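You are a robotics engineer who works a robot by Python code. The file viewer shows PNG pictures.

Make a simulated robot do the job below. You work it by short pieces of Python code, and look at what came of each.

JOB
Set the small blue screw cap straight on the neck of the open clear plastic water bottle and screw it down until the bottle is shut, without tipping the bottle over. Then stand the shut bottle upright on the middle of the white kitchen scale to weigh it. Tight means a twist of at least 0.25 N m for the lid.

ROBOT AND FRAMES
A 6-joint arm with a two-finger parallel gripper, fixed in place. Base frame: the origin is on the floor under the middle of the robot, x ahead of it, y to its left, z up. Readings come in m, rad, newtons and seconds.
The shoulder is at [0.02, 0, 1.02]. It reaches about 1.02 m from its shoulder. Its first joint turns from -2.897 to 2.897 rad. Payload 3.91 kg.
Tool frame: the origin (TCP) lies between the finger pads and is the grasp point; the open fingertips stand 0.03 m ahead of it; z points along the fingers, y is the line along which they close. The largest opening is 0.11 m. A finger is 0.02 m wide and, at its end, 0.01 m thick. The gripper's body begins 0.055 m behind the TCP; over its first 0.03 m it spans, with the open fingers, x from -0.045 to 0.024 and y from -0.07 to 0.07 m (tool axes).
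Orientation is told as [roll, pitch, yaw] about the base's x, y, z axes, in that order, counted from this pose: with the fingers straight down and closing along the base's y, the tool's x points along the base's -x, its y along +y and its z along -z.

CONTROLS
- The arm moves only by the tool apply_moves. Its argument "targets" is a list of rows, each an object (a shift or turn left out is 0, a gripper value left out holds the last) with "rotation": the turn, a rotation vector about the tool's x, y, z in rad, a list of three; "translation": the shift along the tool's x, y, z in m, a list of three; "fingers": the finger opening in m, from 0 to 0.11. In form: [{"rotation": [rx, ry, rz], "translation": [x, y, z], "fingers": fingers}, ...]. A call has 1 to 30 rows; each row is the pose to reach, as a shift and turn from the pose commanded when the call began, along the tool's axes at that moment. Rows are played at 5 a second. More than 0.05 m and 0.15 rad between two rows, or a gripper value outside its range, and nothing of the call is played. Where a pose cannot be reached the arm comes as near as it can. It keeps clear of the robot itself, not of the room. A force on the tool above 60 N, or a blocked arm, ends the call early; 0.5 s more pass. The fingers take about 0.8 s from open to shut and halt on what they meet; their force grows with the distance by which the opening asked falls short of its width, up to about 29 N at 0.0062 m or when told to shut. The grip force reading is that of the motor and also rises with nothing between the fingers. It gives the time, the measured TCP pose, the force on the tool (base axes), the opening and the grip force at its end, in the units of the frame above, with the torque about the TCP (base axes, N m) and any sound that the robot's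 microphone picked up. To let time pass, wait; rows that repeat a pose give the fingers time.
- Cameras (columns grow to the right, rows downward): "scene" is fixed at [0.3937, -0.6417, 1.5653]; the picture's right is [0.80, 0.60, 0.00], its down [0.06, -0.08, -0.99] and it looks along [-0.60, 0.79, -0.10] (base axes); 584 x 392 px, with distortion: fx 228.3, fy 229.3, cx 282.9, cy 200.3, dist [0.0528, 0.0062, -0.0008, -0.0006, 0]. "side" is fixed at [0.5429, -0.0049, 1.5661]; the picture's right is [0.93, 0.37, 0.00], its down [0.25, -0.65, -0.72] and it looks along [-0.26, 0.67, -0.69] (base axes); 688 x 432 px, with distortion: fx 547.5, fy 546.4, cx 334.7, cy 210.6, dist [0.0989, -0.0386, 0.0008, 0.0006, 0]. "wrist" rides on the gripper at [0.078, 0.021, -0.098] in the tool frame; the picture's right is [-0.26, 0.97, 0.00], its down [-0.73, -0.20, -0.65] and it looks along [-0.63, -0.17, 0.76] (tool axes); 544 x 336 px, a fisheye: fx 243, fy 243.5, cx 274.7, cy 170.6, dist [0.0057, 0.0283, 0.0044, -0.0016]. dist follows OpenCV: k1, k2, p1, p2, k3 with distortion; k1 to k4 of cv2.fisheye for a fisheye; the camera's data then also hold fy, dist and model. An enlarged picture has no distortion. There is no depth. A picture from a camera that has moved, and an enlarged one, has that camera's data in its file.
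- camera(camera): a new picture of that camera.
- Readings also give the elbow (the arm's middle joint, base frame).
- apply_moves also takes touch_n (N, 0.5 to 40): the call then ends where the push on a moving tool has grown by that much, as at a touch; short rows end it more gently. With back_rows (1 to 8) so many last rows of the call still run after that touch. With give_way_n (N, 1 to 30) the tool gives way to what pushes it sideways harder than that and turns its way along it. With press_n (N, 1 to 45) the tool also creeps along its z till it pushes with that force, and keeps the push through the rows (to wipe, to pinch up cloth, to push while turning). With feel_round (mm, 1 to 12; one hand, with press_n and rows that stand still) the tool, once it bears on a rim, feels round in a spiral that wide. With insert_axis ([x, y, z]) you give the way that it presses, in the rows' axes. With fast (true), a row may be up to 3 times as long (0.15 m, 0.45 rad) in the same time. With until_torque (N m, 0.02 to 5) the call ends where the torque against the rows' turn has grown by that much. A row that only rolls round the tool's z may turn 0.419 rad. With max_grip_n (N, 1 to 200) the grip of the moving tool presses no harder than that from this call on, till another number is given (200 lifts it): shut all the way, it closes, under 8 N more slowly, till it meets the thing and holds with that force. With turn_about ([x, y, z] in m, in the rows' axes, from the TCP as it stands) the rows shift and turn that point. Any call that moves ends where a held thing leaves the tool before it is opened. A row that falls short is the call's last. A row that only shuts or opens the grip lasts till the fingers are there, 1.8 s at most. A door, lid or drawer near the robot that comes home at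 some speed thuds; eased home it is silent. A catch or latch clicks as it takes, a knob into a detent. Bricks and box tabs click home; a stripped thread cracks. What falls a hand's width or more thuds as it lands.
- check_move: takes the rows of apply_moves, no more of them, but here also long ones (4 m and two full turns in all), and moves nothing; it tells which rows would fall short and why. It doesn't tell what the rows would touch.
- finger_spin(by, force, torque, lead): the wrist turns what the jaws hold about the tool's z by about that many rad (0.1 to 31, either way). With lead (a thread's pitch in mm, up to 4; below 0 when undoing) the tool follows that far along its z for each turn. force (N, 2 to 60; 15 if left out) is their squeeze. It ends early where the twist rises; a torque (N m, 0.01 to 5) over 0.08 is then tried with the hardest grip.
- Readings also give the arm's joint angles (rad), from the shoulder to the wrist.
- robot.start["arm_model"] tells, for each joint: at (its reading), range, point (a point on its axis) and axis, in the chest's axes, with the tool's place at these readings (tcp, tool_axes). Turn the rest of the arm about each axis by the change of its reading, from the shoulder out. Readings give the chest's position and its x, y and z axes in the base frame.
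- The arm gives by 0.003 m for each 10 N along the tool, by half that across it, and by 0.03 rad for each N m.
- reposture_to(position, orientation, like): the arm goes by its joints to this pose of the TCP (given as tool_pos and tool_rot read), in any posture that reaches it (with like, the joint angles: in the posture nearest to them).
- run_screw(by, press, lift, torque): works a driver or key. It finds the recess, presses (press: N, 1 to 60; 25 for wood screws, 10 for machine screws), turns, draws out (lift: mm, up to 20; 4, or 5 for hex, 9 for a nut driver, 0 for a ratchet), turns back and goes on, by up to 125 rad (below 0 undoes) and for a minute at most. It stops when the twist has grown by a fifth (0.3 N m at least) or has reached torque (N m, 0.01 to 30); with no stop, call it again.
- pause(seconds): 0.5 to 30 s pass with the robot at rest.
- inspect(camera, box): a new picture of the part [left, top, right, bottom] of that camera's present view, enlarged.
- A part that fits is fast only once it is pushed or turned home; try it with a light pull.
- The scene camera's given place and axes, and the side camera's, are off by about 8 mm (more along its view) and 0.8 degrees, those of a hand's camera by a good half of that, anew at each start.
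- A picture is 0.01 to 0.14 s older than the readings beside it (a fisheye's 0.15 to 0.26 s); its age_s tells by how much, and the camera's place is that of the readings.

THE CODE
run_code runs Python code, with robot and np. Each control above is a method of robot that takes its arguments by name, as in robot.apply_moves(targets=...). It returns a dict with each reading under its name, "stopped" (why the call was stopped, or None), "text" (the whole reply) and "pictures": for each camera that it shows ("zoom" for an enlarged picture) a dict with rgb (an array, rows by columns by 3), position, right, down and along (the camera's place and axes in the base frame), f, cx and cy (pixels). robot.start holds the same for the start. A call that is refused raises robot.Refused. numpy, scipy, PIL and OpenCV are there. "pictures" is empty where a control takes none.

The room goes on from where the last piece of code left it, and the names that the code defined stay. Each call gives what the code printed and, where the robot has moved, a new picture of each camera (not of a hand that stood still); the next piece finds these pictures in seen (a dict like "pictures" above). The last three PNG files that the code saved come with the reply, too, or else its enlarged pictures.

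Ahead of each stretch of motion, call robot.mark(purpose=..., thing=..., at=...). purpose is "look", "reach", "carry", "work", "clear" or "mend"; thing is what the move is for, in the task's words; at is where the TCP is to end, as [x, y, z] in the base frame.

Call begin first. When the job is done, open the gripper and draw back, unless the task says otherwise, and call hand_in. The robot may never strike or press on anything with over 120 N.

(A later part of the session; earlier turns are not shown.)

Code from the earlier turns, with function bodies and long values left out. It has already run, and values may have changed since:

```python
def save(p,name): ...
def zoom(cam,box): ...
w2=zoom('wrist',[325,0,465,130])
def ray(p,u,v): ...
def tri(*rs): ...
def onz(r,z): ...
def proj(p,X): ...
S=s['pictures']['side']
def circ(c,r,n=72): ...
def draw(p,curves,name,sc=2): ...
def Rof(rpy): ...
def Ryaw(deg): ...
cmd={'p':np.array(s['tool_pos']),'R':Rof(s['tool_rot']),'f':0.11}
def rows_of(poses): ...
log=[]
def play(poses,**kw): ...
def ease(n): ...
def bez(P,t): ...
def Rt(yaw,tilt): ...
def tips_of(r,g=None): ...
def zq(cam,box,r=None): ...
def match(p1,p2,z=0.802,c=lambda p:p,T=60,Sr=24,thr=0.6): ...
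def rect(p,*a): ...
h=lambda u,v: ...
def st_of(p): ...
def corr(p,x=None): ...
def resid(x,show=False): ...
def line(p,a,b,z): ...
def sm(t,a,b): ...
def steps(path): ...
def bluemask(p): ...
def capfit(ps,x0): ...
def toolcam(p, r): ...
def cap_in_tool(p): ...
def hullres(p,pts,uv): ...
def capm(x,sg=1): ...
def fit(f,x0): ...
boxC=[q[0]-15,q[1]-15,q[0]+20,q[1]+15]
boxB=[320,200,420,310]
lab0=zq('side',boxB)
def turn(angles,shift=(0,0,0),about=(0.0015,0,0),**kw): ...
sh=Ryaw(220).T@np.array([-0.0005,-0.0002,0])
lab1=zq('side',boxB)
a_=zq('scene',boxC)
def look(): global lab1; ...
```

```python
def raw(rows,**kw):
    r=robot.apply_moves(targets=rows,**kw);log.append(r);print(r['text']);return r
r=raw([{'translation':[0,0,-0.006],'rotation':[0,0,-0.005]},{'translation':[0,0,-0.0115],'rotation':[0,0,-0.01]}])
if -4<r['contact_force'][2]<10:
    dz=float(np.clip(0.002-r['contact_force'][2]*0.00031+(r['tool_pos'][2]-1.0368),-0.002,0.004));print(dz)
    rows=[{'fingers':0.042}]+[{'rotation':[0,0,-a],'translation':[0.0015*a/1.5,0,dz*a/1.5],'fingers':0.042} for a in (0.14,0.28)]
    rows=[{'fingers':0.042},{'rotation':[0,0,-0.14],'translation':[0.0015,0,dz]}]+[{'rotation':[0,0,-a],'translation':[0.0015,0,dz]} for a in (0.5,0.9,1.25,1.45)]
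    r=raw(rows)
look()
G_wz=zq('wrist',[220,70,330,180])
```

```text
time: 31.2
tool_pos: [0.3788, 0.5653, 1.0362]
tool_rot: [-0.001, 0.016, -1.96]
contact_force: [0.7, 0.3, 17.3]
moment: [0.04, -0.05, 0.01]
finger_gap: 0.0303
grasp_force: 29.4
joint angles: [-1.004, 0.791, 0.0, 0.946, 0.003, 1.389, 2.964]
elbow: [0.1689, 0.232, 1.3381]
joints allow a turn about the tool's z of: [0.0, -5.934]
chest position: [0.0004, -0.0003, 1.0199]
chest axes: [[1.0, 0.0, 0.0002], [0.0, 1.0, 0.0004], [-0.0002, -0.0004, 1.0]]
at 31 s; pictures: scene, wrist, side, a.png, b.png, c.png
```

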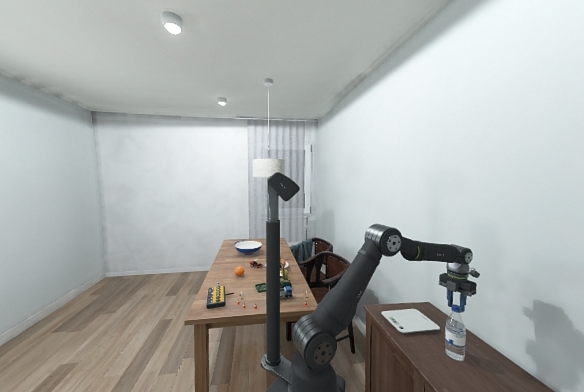

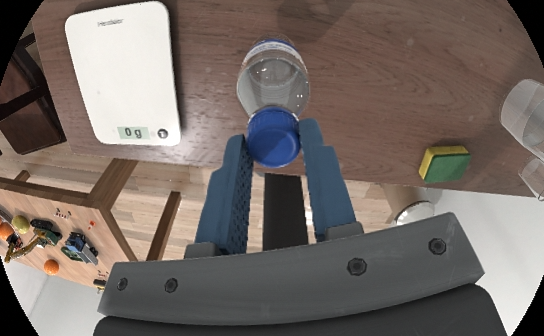

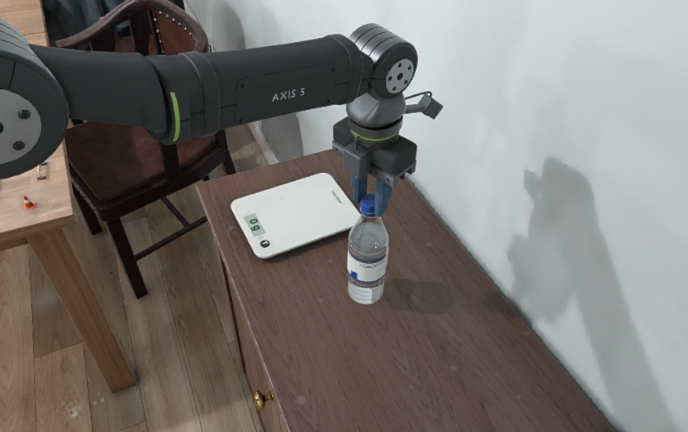

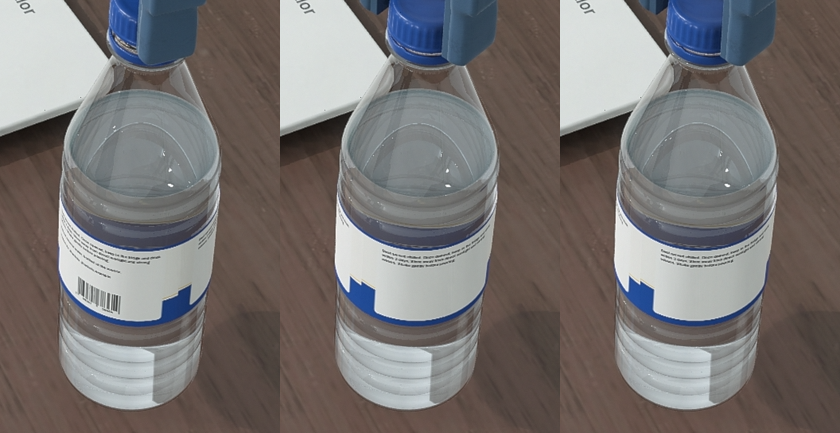

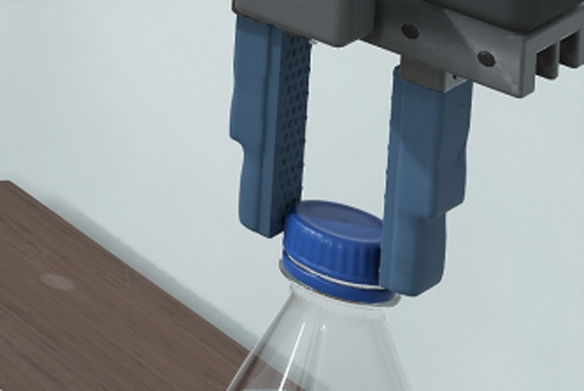

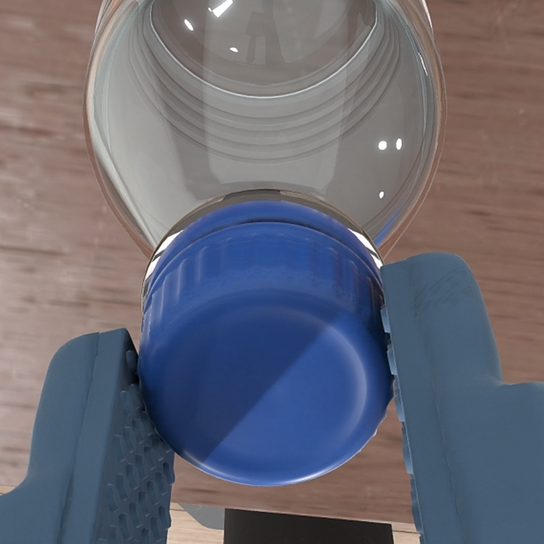

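```python
r=raw([{'translation':[0,0,-0.008]}])
if -4<r['contact_force'][2]<8:
    dz=float(np.clip(0.0015-r['contact_force'][2]*0.0005,-0.003,0.003));print(dz)
    rows=[{'fingers':0.044},{'rotation':[0,0,-0.14],'translation':[0.001,0,dz]}]+[{'rotation':[0,0,-a],'translation':[0.001,0,dz]} for a in (0.5,0.9,1.25,1.45)]
    r=raw(rows)
look()
G_wz=zq('wrist',[220,70,330,180])
```

```text
time: 31.6
tool_pos: [0.3788, 0.5637, 1.0351]
tool_rot: [-0.003, 0.014, -1.96]
contact_force: [0.5, 1.1, 1.4]
moment: [0.21, -0.19, -0.01]
finger_gap: 0.0303
grasp_force: 28.9
joint angles: [-1.004, 0.791, 0.0, 0.948, 0.003, 1.389, 2.964]
elbow: [0.1689, 0.232, 1.3381]
joints allow a turn about the tool's z of: [0.0, -5.934]
chest position: [-0.0007, 0.0003, 1.0208]
chest axes: [[1.0, 0.0, 0.0], [0.0, 1.0, 0.0], [0.0, 0.0, 1.0]]
0.0008
time: 33.7
tool_pos: [0.3797, 0.5667, 1.0343]
tool_rot: [-0.001, 0.001, -0.502]
contact_force: [-0.3, 0.4, 0.2]
moment: [0.01, 0.03, -0.01]
finger_gap: 0.0446
grasp_force: 0.0
joint angles: [-1.005, 0.801, 0.0, 0.932, 0.002, 1.407, 1.508]
elbow: [0.1701, 0.2362, 1.3343]
joints allow a turn about the tool's z of: [1.396, -4.538]
chest position: [-0.0007, 0.0003, 1.0208]
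chest axes: [[1.0, 0.0, 0.0], [0.0, 1.0, 0.0], [0.0, 0.0, 1.0]]
at 34 s; pictures: scene, wrist, side, a.png, b.png, c.png
```

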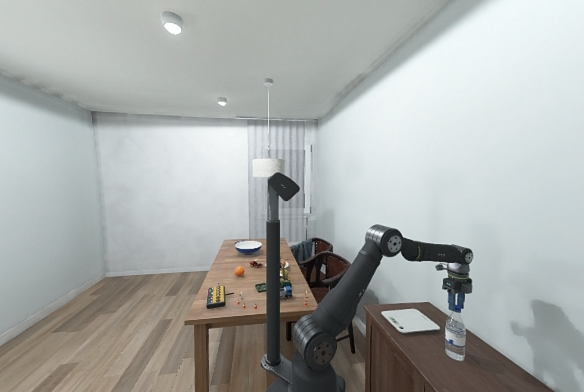

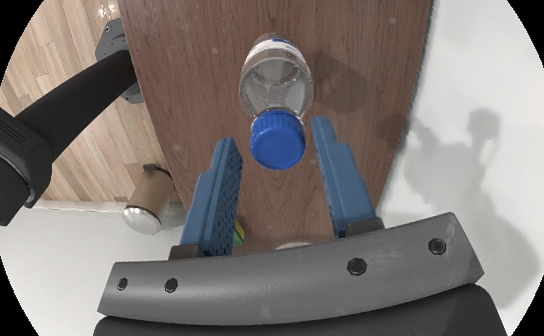

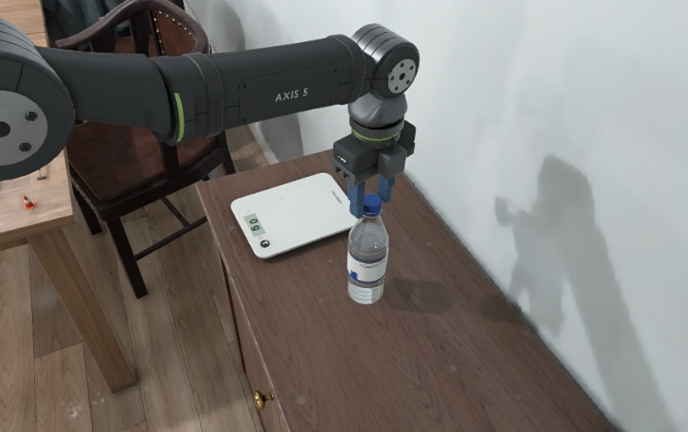

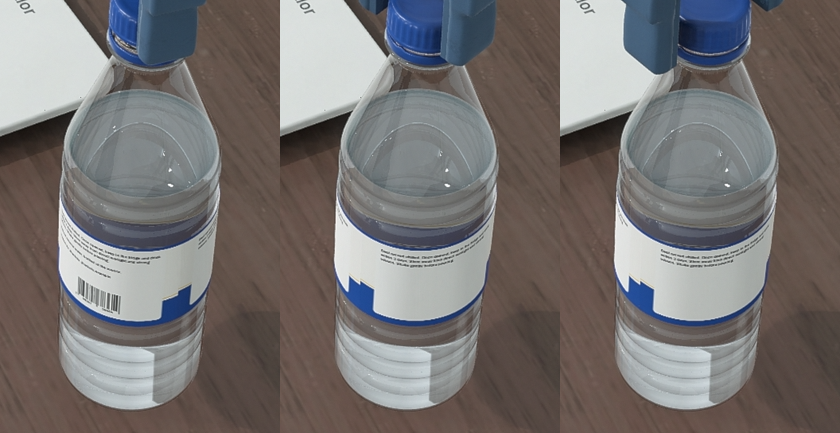

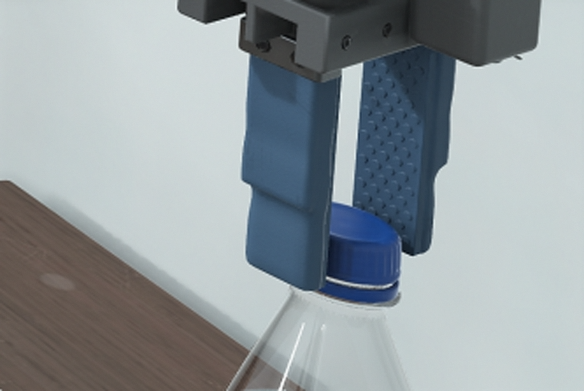

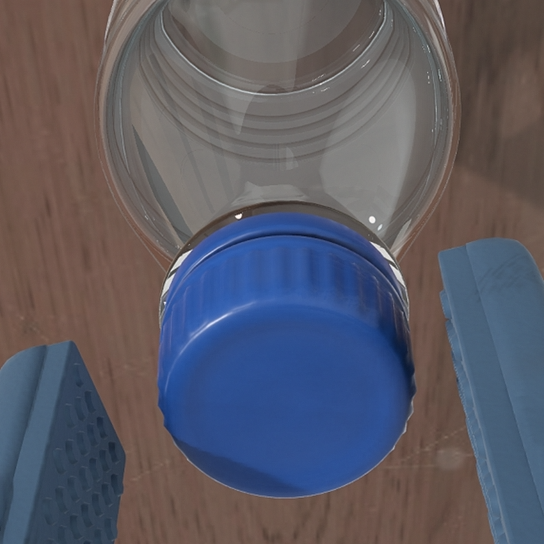

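```python
qw=toolcam(G_wz,None)
cp=[(275,235),(225,247),(185,277),(162,318),(330,243),(375,271),(407,325),(415,380),(405,427),(365,471),(285,498),(215,481),(170,435),(158,395)]
for z in (0.029,0.030,0.031): print(z,fit(lambda x:hullres(qw,capm([x[0],x[1],z],-1),cp),[0,0]))
off=fit(lambda x:hullres(qw,capm([x[0],x[1],0.0305],-1),cp),[0,0])[0]
assert np.linalg.norm(off)<0.004
r=raw([{'translation':[off[0],off[1],0],'fingers':0.038},{'translation':[off[0],off[1],0],'fingers':0.0}])
labA=zq('side',boxB)
r=turn([0,0,0,0,0.03,0.08,0.12],about=(0,0,0),press_n=45,until_torque=0.5)
look()
```

```text
0.029 (array([0.0012, 0.0022]), np.float64(1.3943969198703159))
0.03 (array([0.0006, 0.0021]), np.float64(1.7751327795616423))
0.031 (array([0.0001, 0.002 ]), np.float64(2.485069567620608))
time: 34.7
tool_pos: [0.3798, 0.5674, 1.0348]
tool_rot: [0.003, 0.002, -0.51]
contact_force: [-0.6, 0.5, -0.1]
moment: [-0.02, 0.03, 0.02]
finger_gap: 0.0305
grasp_force: 29.0
joint angles: [-1.005, 0.806, 0.0, 0.923, 0.002, 1.41, 1.515]
elbow: [0.1728, 0.2384, 1.3329]
joints allow a turn about the tool's z of: [1.396, -4.538]
chest position: [-0.0007, 0.0003, 1.0208]
chest axes: [[1.0, 0.0, 0.0], [0.0, 1.0, 0.0], [0.0, 0.0, 1.0]]
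time: 36.7
tool_pos: [0.3785, 0.5674, 1.0324]
tool_rot: [0.016, 0.002, -0.608]
contact_force: [-0.1, -1.2, 44.5]
moment: [-0.15, 0.03, 0.36]
finger_gap: 0.0306
grasp_force: 28.7
joint angles: [-1.007, 0.803, 0.0, 0.935, 0.002, 1.388, 1.616]
elbow: [0.1702, 0.2381, 1.335]
joints allow a turn about the tool's z of: [1.222, -4.538]
chest position: [-0.0002, -0.001, 1.0196]
chest axes: [[1.0, 0.0, 0.0006], [0.0, 1.0, 0.0009], [-0.0006, -0.0009, 1.0]]
at 37 s; pictures: scene, wrist, side, a.png, b.png, c.png
```

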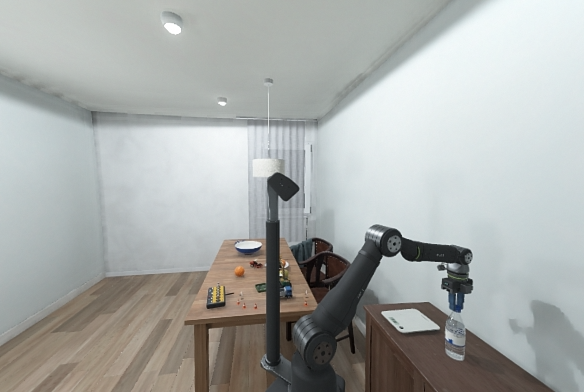

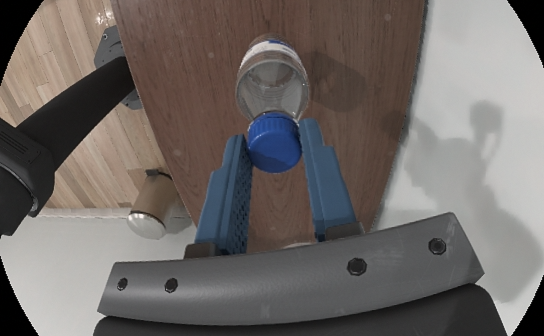

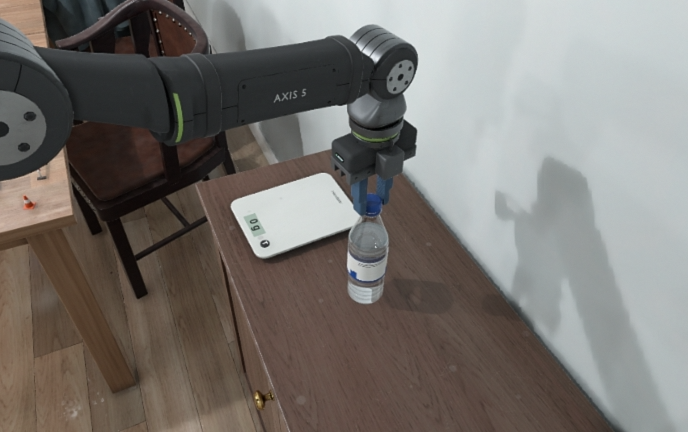

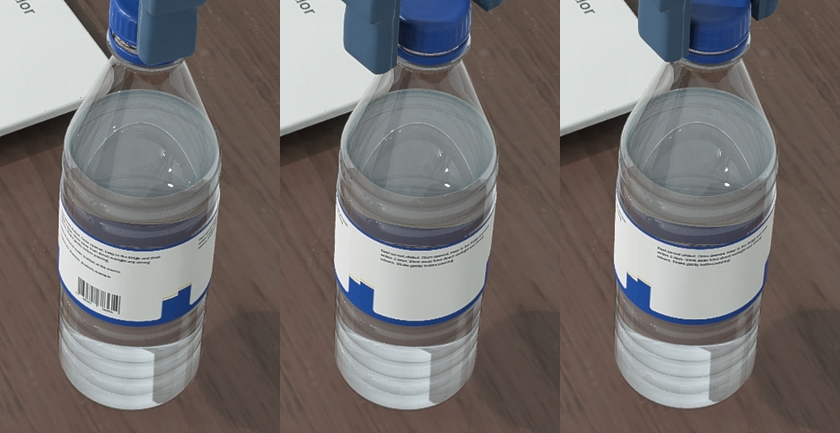

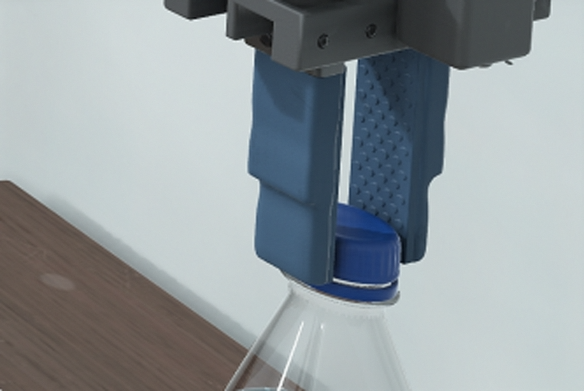

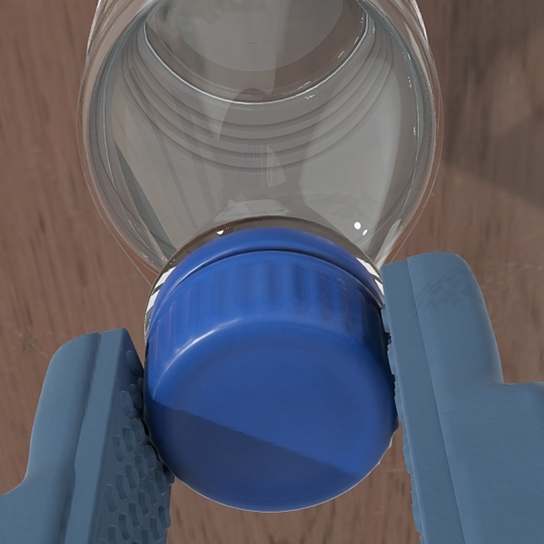

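```python
r=turn([0.06,0.13,0.18],about=(0,0,0),press_n=45,until_torque=0.25)
look()
```

```text
time: 37.8
tool_pos: [0.3795, 0.5683, 1.032]
tool_rot: [0.016, 0.004, -0.794]
contact_force: [0.8, -0.6, 42.4]
moment: [-0.18, -0.01, 0.46]
finger_gap: 0.0305
grasp_force: 29.1
joint angles: [-1.007, 0.805, 0.0, 0.934, 0.0, 1.389, 1.801]
elbow: [0.1708, 0.2396, 1.3304]
joints allow a turn about the tool's z of: [1.047, -4.712]
chest position: [-0.0002, -0.001, 1.0196]
chest axes: [[1.0, 0.0, 0.0005], [0.0, 1.0, 0.0008], [-0.0005, -0.0008, 1.0]]
at 38 s; pictures: scene, wrist, side, a.png, b.png, c.png
```

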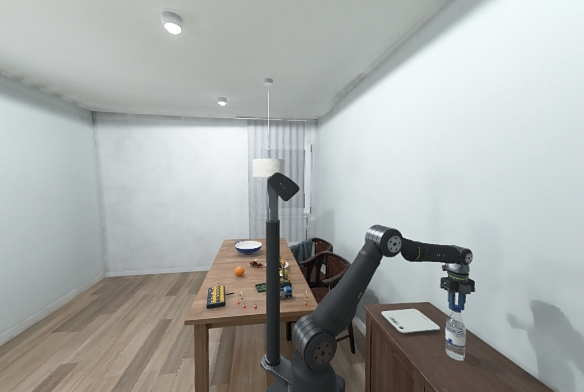

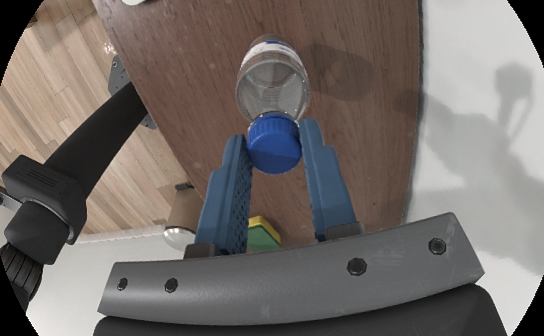

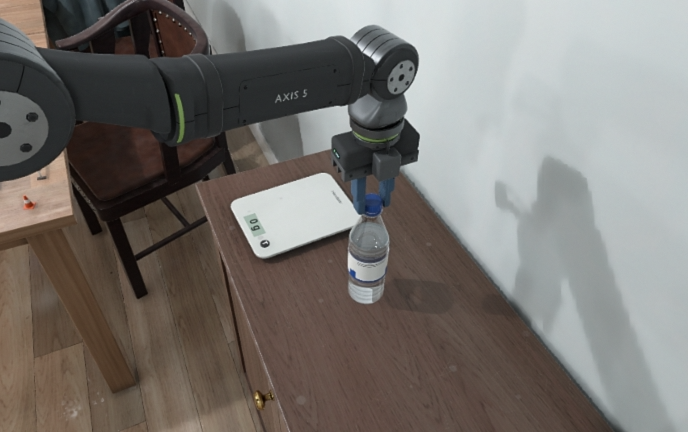

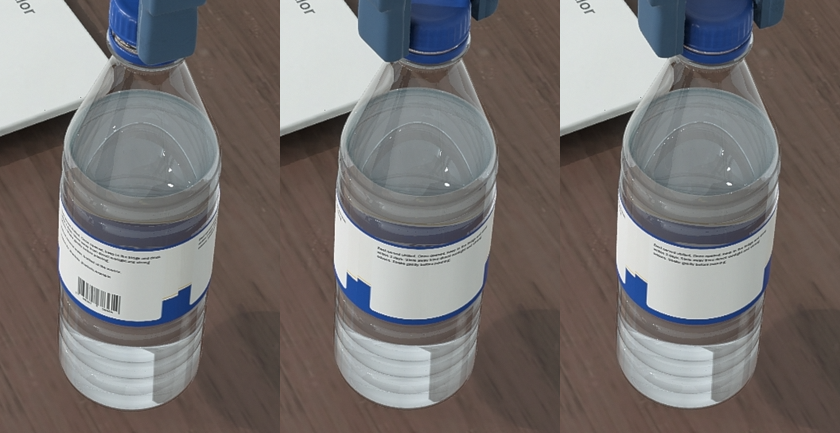

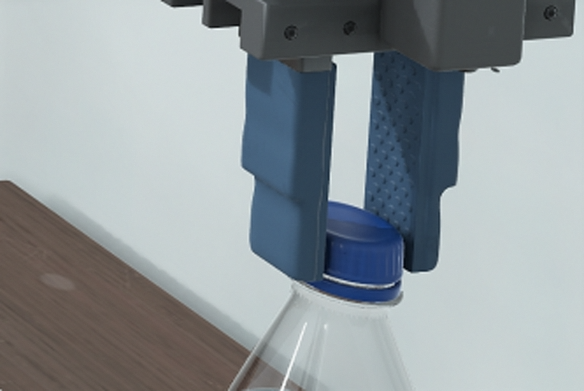

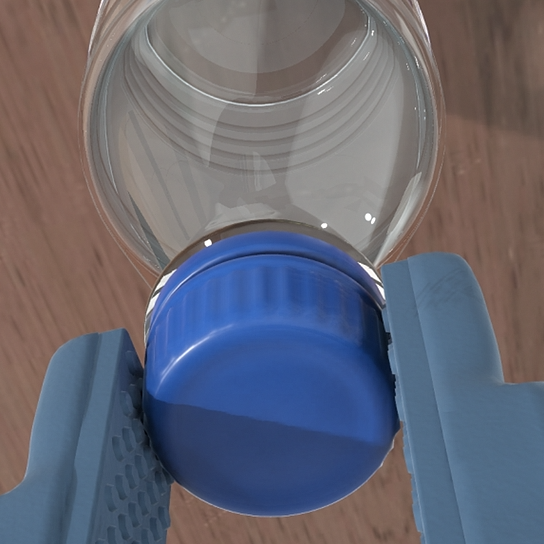

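```python
L=[line(w2,(222,160),(385,295),0.819),line(w2,(386,328),(238,476),0.819),line(w2,(203,479),(54,393),0.819),line(w2,(50,365),(181,166),0.819)]
cs=np.array([np.cross(L[i],L[(i+1)%4]) for i in range(4)]);cs=cs[:,:2]/cs[:,2:];SC=cs.mean(0);print(SC)
yaw0=np.degrees(-0.807)
cmd['p']=np.array([0.3798,0.5676,1.010]);cmd['R']=Ryaw(yaw0)
p0=np.array([0.3798,0.5676,1.033]);p1=np.array([SC[0],SC[1],1.063])
P=[p0,p0+[0,0,0.05],p0+[0,0,0.06],p1+[0.03,-0.02,0.03],p1+[0,0,0.025],p1]
path=[(cmd['p']+[0,0,0.012],Ryaw(yaw0+0.5),None),(p0,Ryaw(yaw0+0.8),None)]+[(bez(P,t),Ryaw(yaw0+0.8+15*t),None) for t in ease(16)]
print(steps(path),robot.check_move(targets=rows_of(path))['text'])
robot.mark(purpose='carry',thing='shut water bottle',at=[SC[0],SC[1],1.05])
rH=play(path)
H_s=zq('side',[215,90,385,280]);H_c=zq('scene',[370,265,450,340]);H_w=zq('wrist',[170,0,380,190])
```

```text
[0.1929 0.6888]
(np.float64(0.031724404155589025), 0.020949862586063853) every row is in reach
time: 41.9
tool_pos: [0.1926, 0.6902, 1.0636]
tool_rot: [0.004, 0.003, -0.534]
contact_force: [-0.6, 0.1, -5.5]
moment: [-0.01, -0.01, 0.01]
finger_gap: 0.0306
grasp_force: 29.3
joint angles: [-1.325, 0.899, 0.0, 0.686, 0.002, 1.55, 1.861]
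elbow: [0.0956, 0.3022, 1.3042]
joints allow a turn about the tool's z of: [1.047, -4.712]
chest position: [-0.0005, 0.0009, 1.02]
chest axes: [[1.0, 0.0, 0.0], [0.0, 1.0, -0.0001], [0.0, 0.0001, 1.0]]
at 42 s; pictures: scene, wrist, side, 149_zoom.png, 150_zoom.png, 151_zoom.png
```

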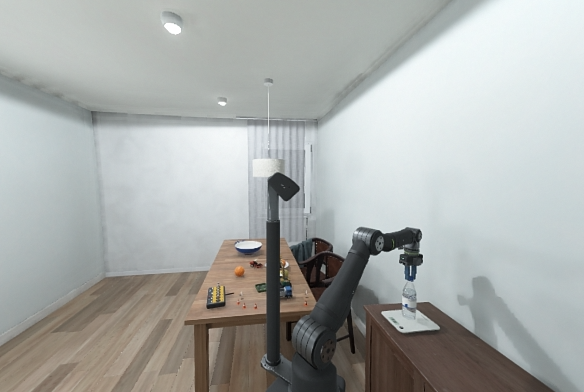

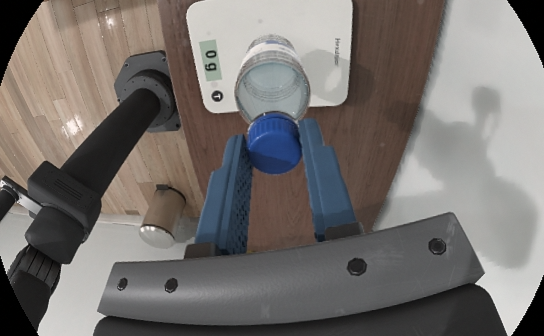

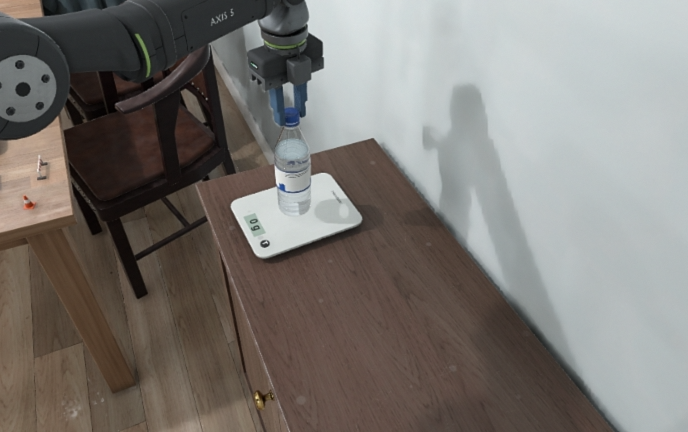

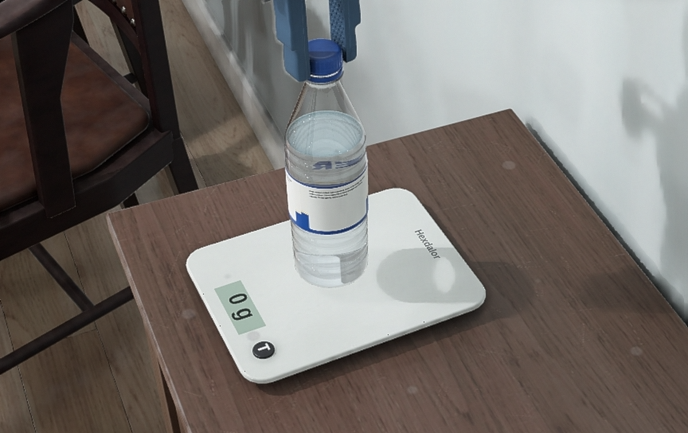

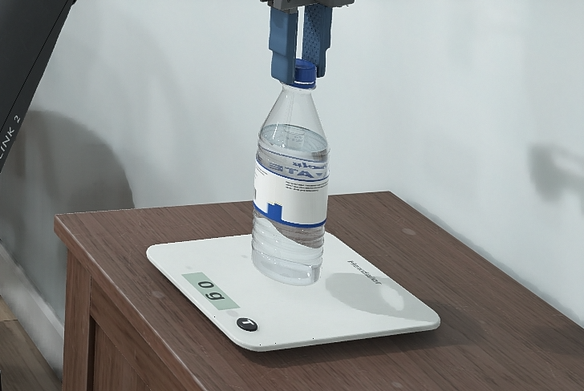

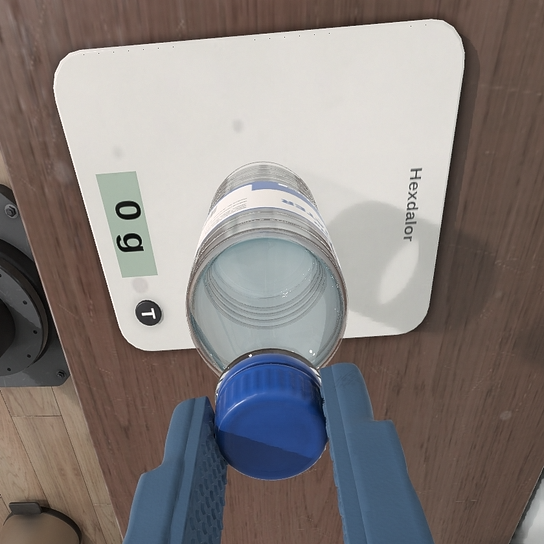

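```python
p0=cmd['p'].copy();Rk=cmd['R']
rI=play([(p0+[0,0,-d],Rk,None) for d in (0.005,0.009,0.011,0.013,0.015,0.017,0.019)],touch_n=4)
I_s=zq('side',[215,90,385,280])
```

```text
time: 43.8
tool_pos: [0.1931, 0.6894, 1.0501]
tool_rot: [0.002, 0.003, -0.534]
contact_force: [0.5, -0.2, -2.5]
moment: [0.03, 0.06, 0.01]
finger_gap: 0.0306
grasp_force: 28.2
joint angles: [-1.325, 0.904, 0.0, 0.71, 0.003, 1.522, 1.861]
elbow: [0.0963, 0.3019, 1.3022]
joints allow a turn about the tool's z of: [1.047, -4.712]
chest position: [-0.0005, 0.0008, 1.02]
chest axes: [[1.0, 0.0, 0.0], [0.0, 1.0, 0.0], [0.0, 0.0, 1.0]]
stopped in row 6: the force on the tool changed by as much as was asked; the commanded pose now lies on the row's line, as far along as the tool got
at 44 s; pictures: scene, wrist, side, 154_zoom.png
```

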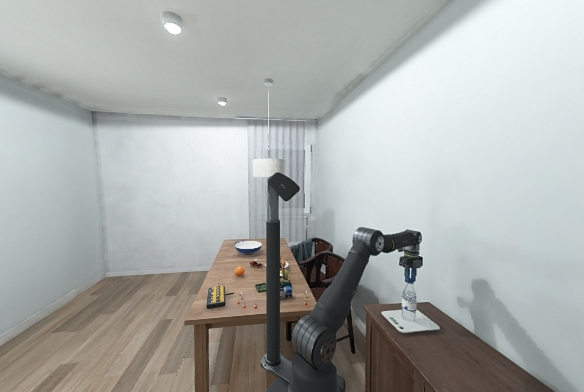

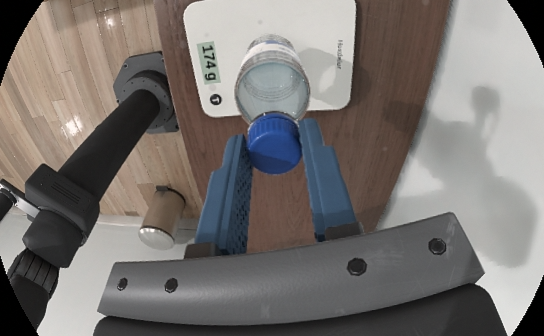

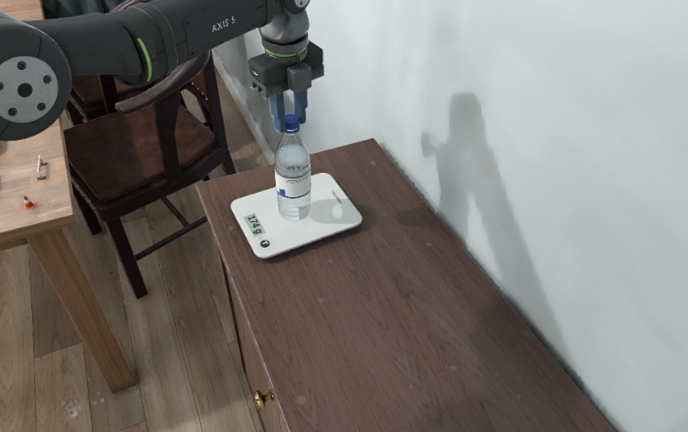

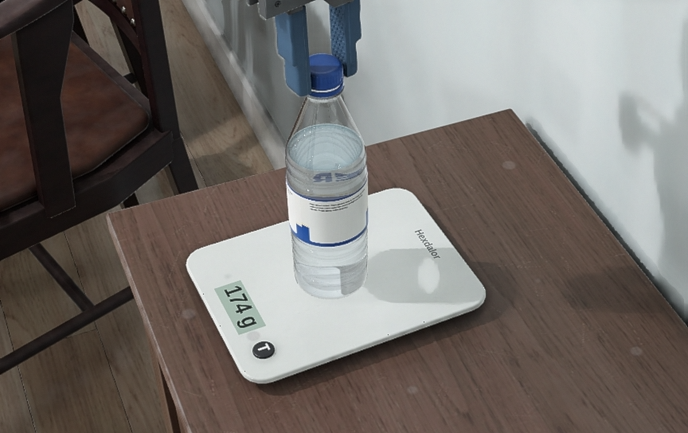

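```python
cmd['p']=np.array(rI['tool_pos']);p0=cmd['p']+[0,0,-0.001]
end=np.array([0.165,0.58,1.17])
robot.mark(purpose='clear',thing='shut water bottle',at=end.tolist())
P=[p0,p0+[0,0,0.07],p0+[0,0,0.11],end]
path=[(p0,Rk,None),(p0,Rk,0.07)]+[(bez(P,t),Rk,0.07+0.03*t) for t in ease(9)]
print(steps(path))
rJ=play(path)
J_s=zq('side',[215,90,385,280]);J_c=zq('scene',[370,265,450,340])
q=proj(corr(S),[SC[0],SC[1],1.025])[0];J_z=zq('side',[q[0]-25,q[1]-25,q[0]+25,q[1]+25])
draw(corr(J_s),[circ([SC[0],SC[1],0.822],0.031),circ([SC[0],SC[1],1.033],0.015)],'a.png');save(J_c,'b.png');save(J_z,'c.png')
```

```text
(np.float64(0.02652849016425172), 0.0)
time: 46.7
tool_pos: [0.1647, 0.5784, 1.1684]
tool_rot: [0.007, 0.0, -0.535]
contact_force: [0.3, -0.4, 0.3]
moment: [0.0, -0.01, -0.01]
finger_gap: 0.1007
grasp_force: 0.2
joint angles: [-1.326, 0.553, 0.0, 0.988, 0.0, 1.593, 1.862]
elbow: [0.0655, 0.1876, 1.3906]
joints allow a turn about the tool's z of: [1.047, -4.712]
chest position: [-0.0005, 0.0008, 1.02]
chest axes: [[1.0, 0.0, 0.0], [0.0, 1.0, 0.0], [0.0, 0.0, 1.0]]
at 47 s; pictures: scene, wrist, side, a.png, b.png, c.png
```

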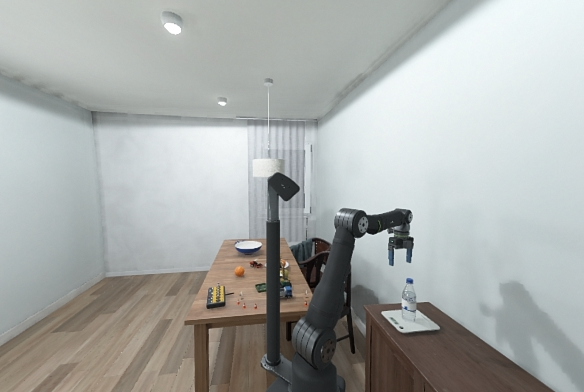

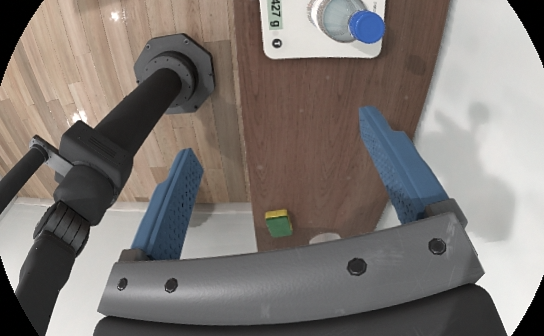

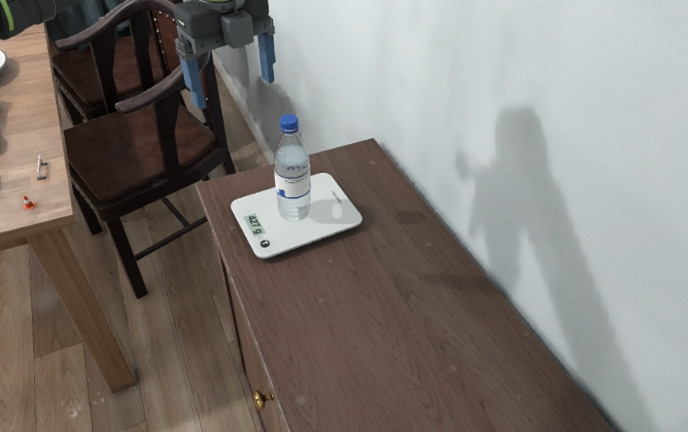

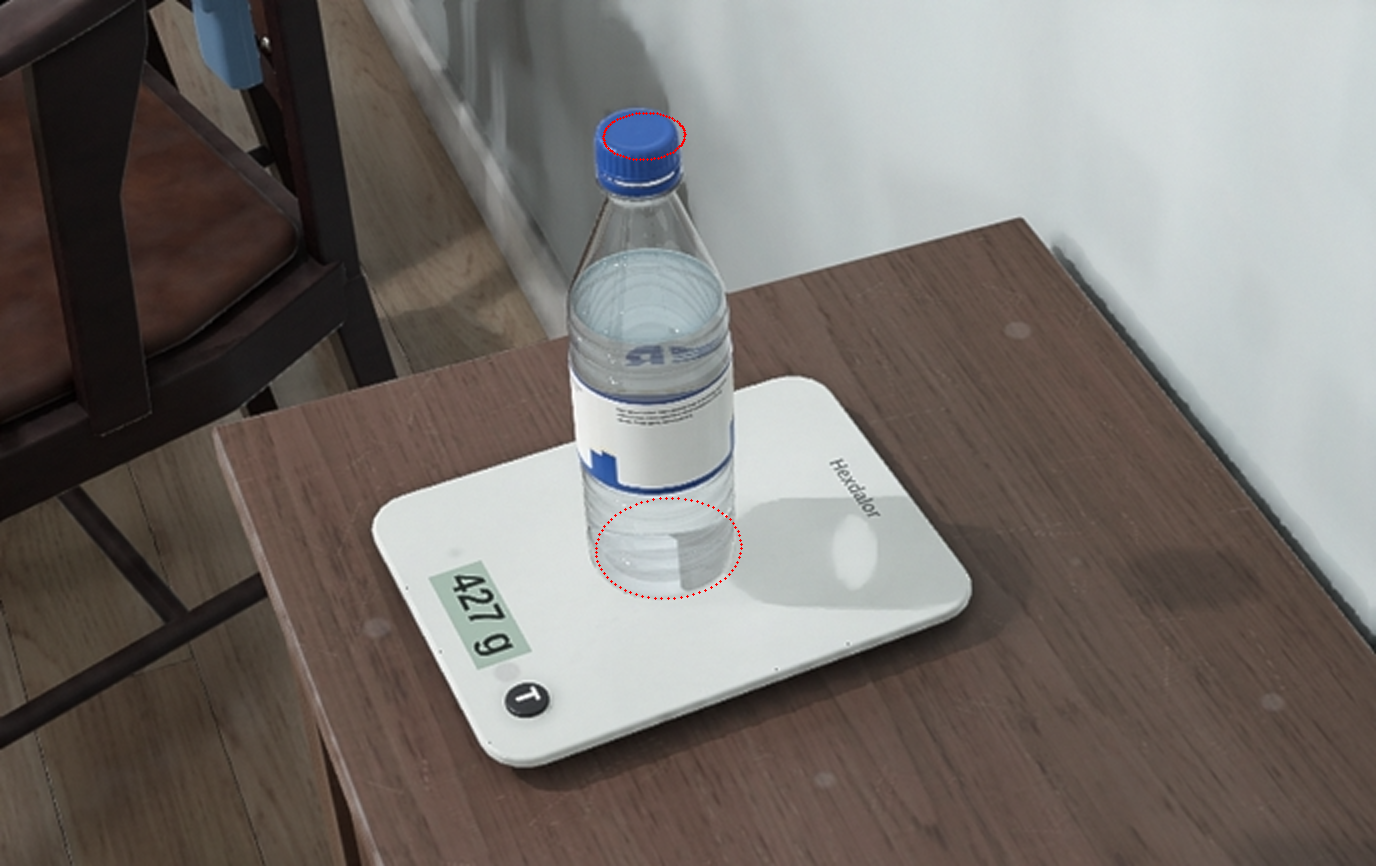

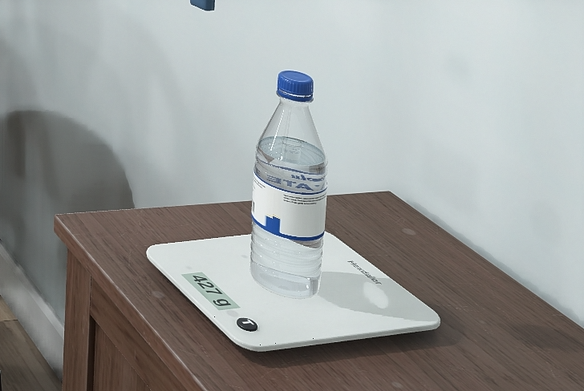

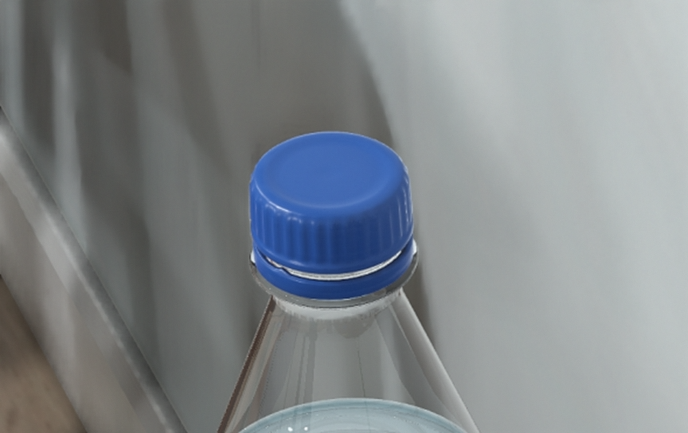

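Request:
hand_in()

```text
Handed in.
```

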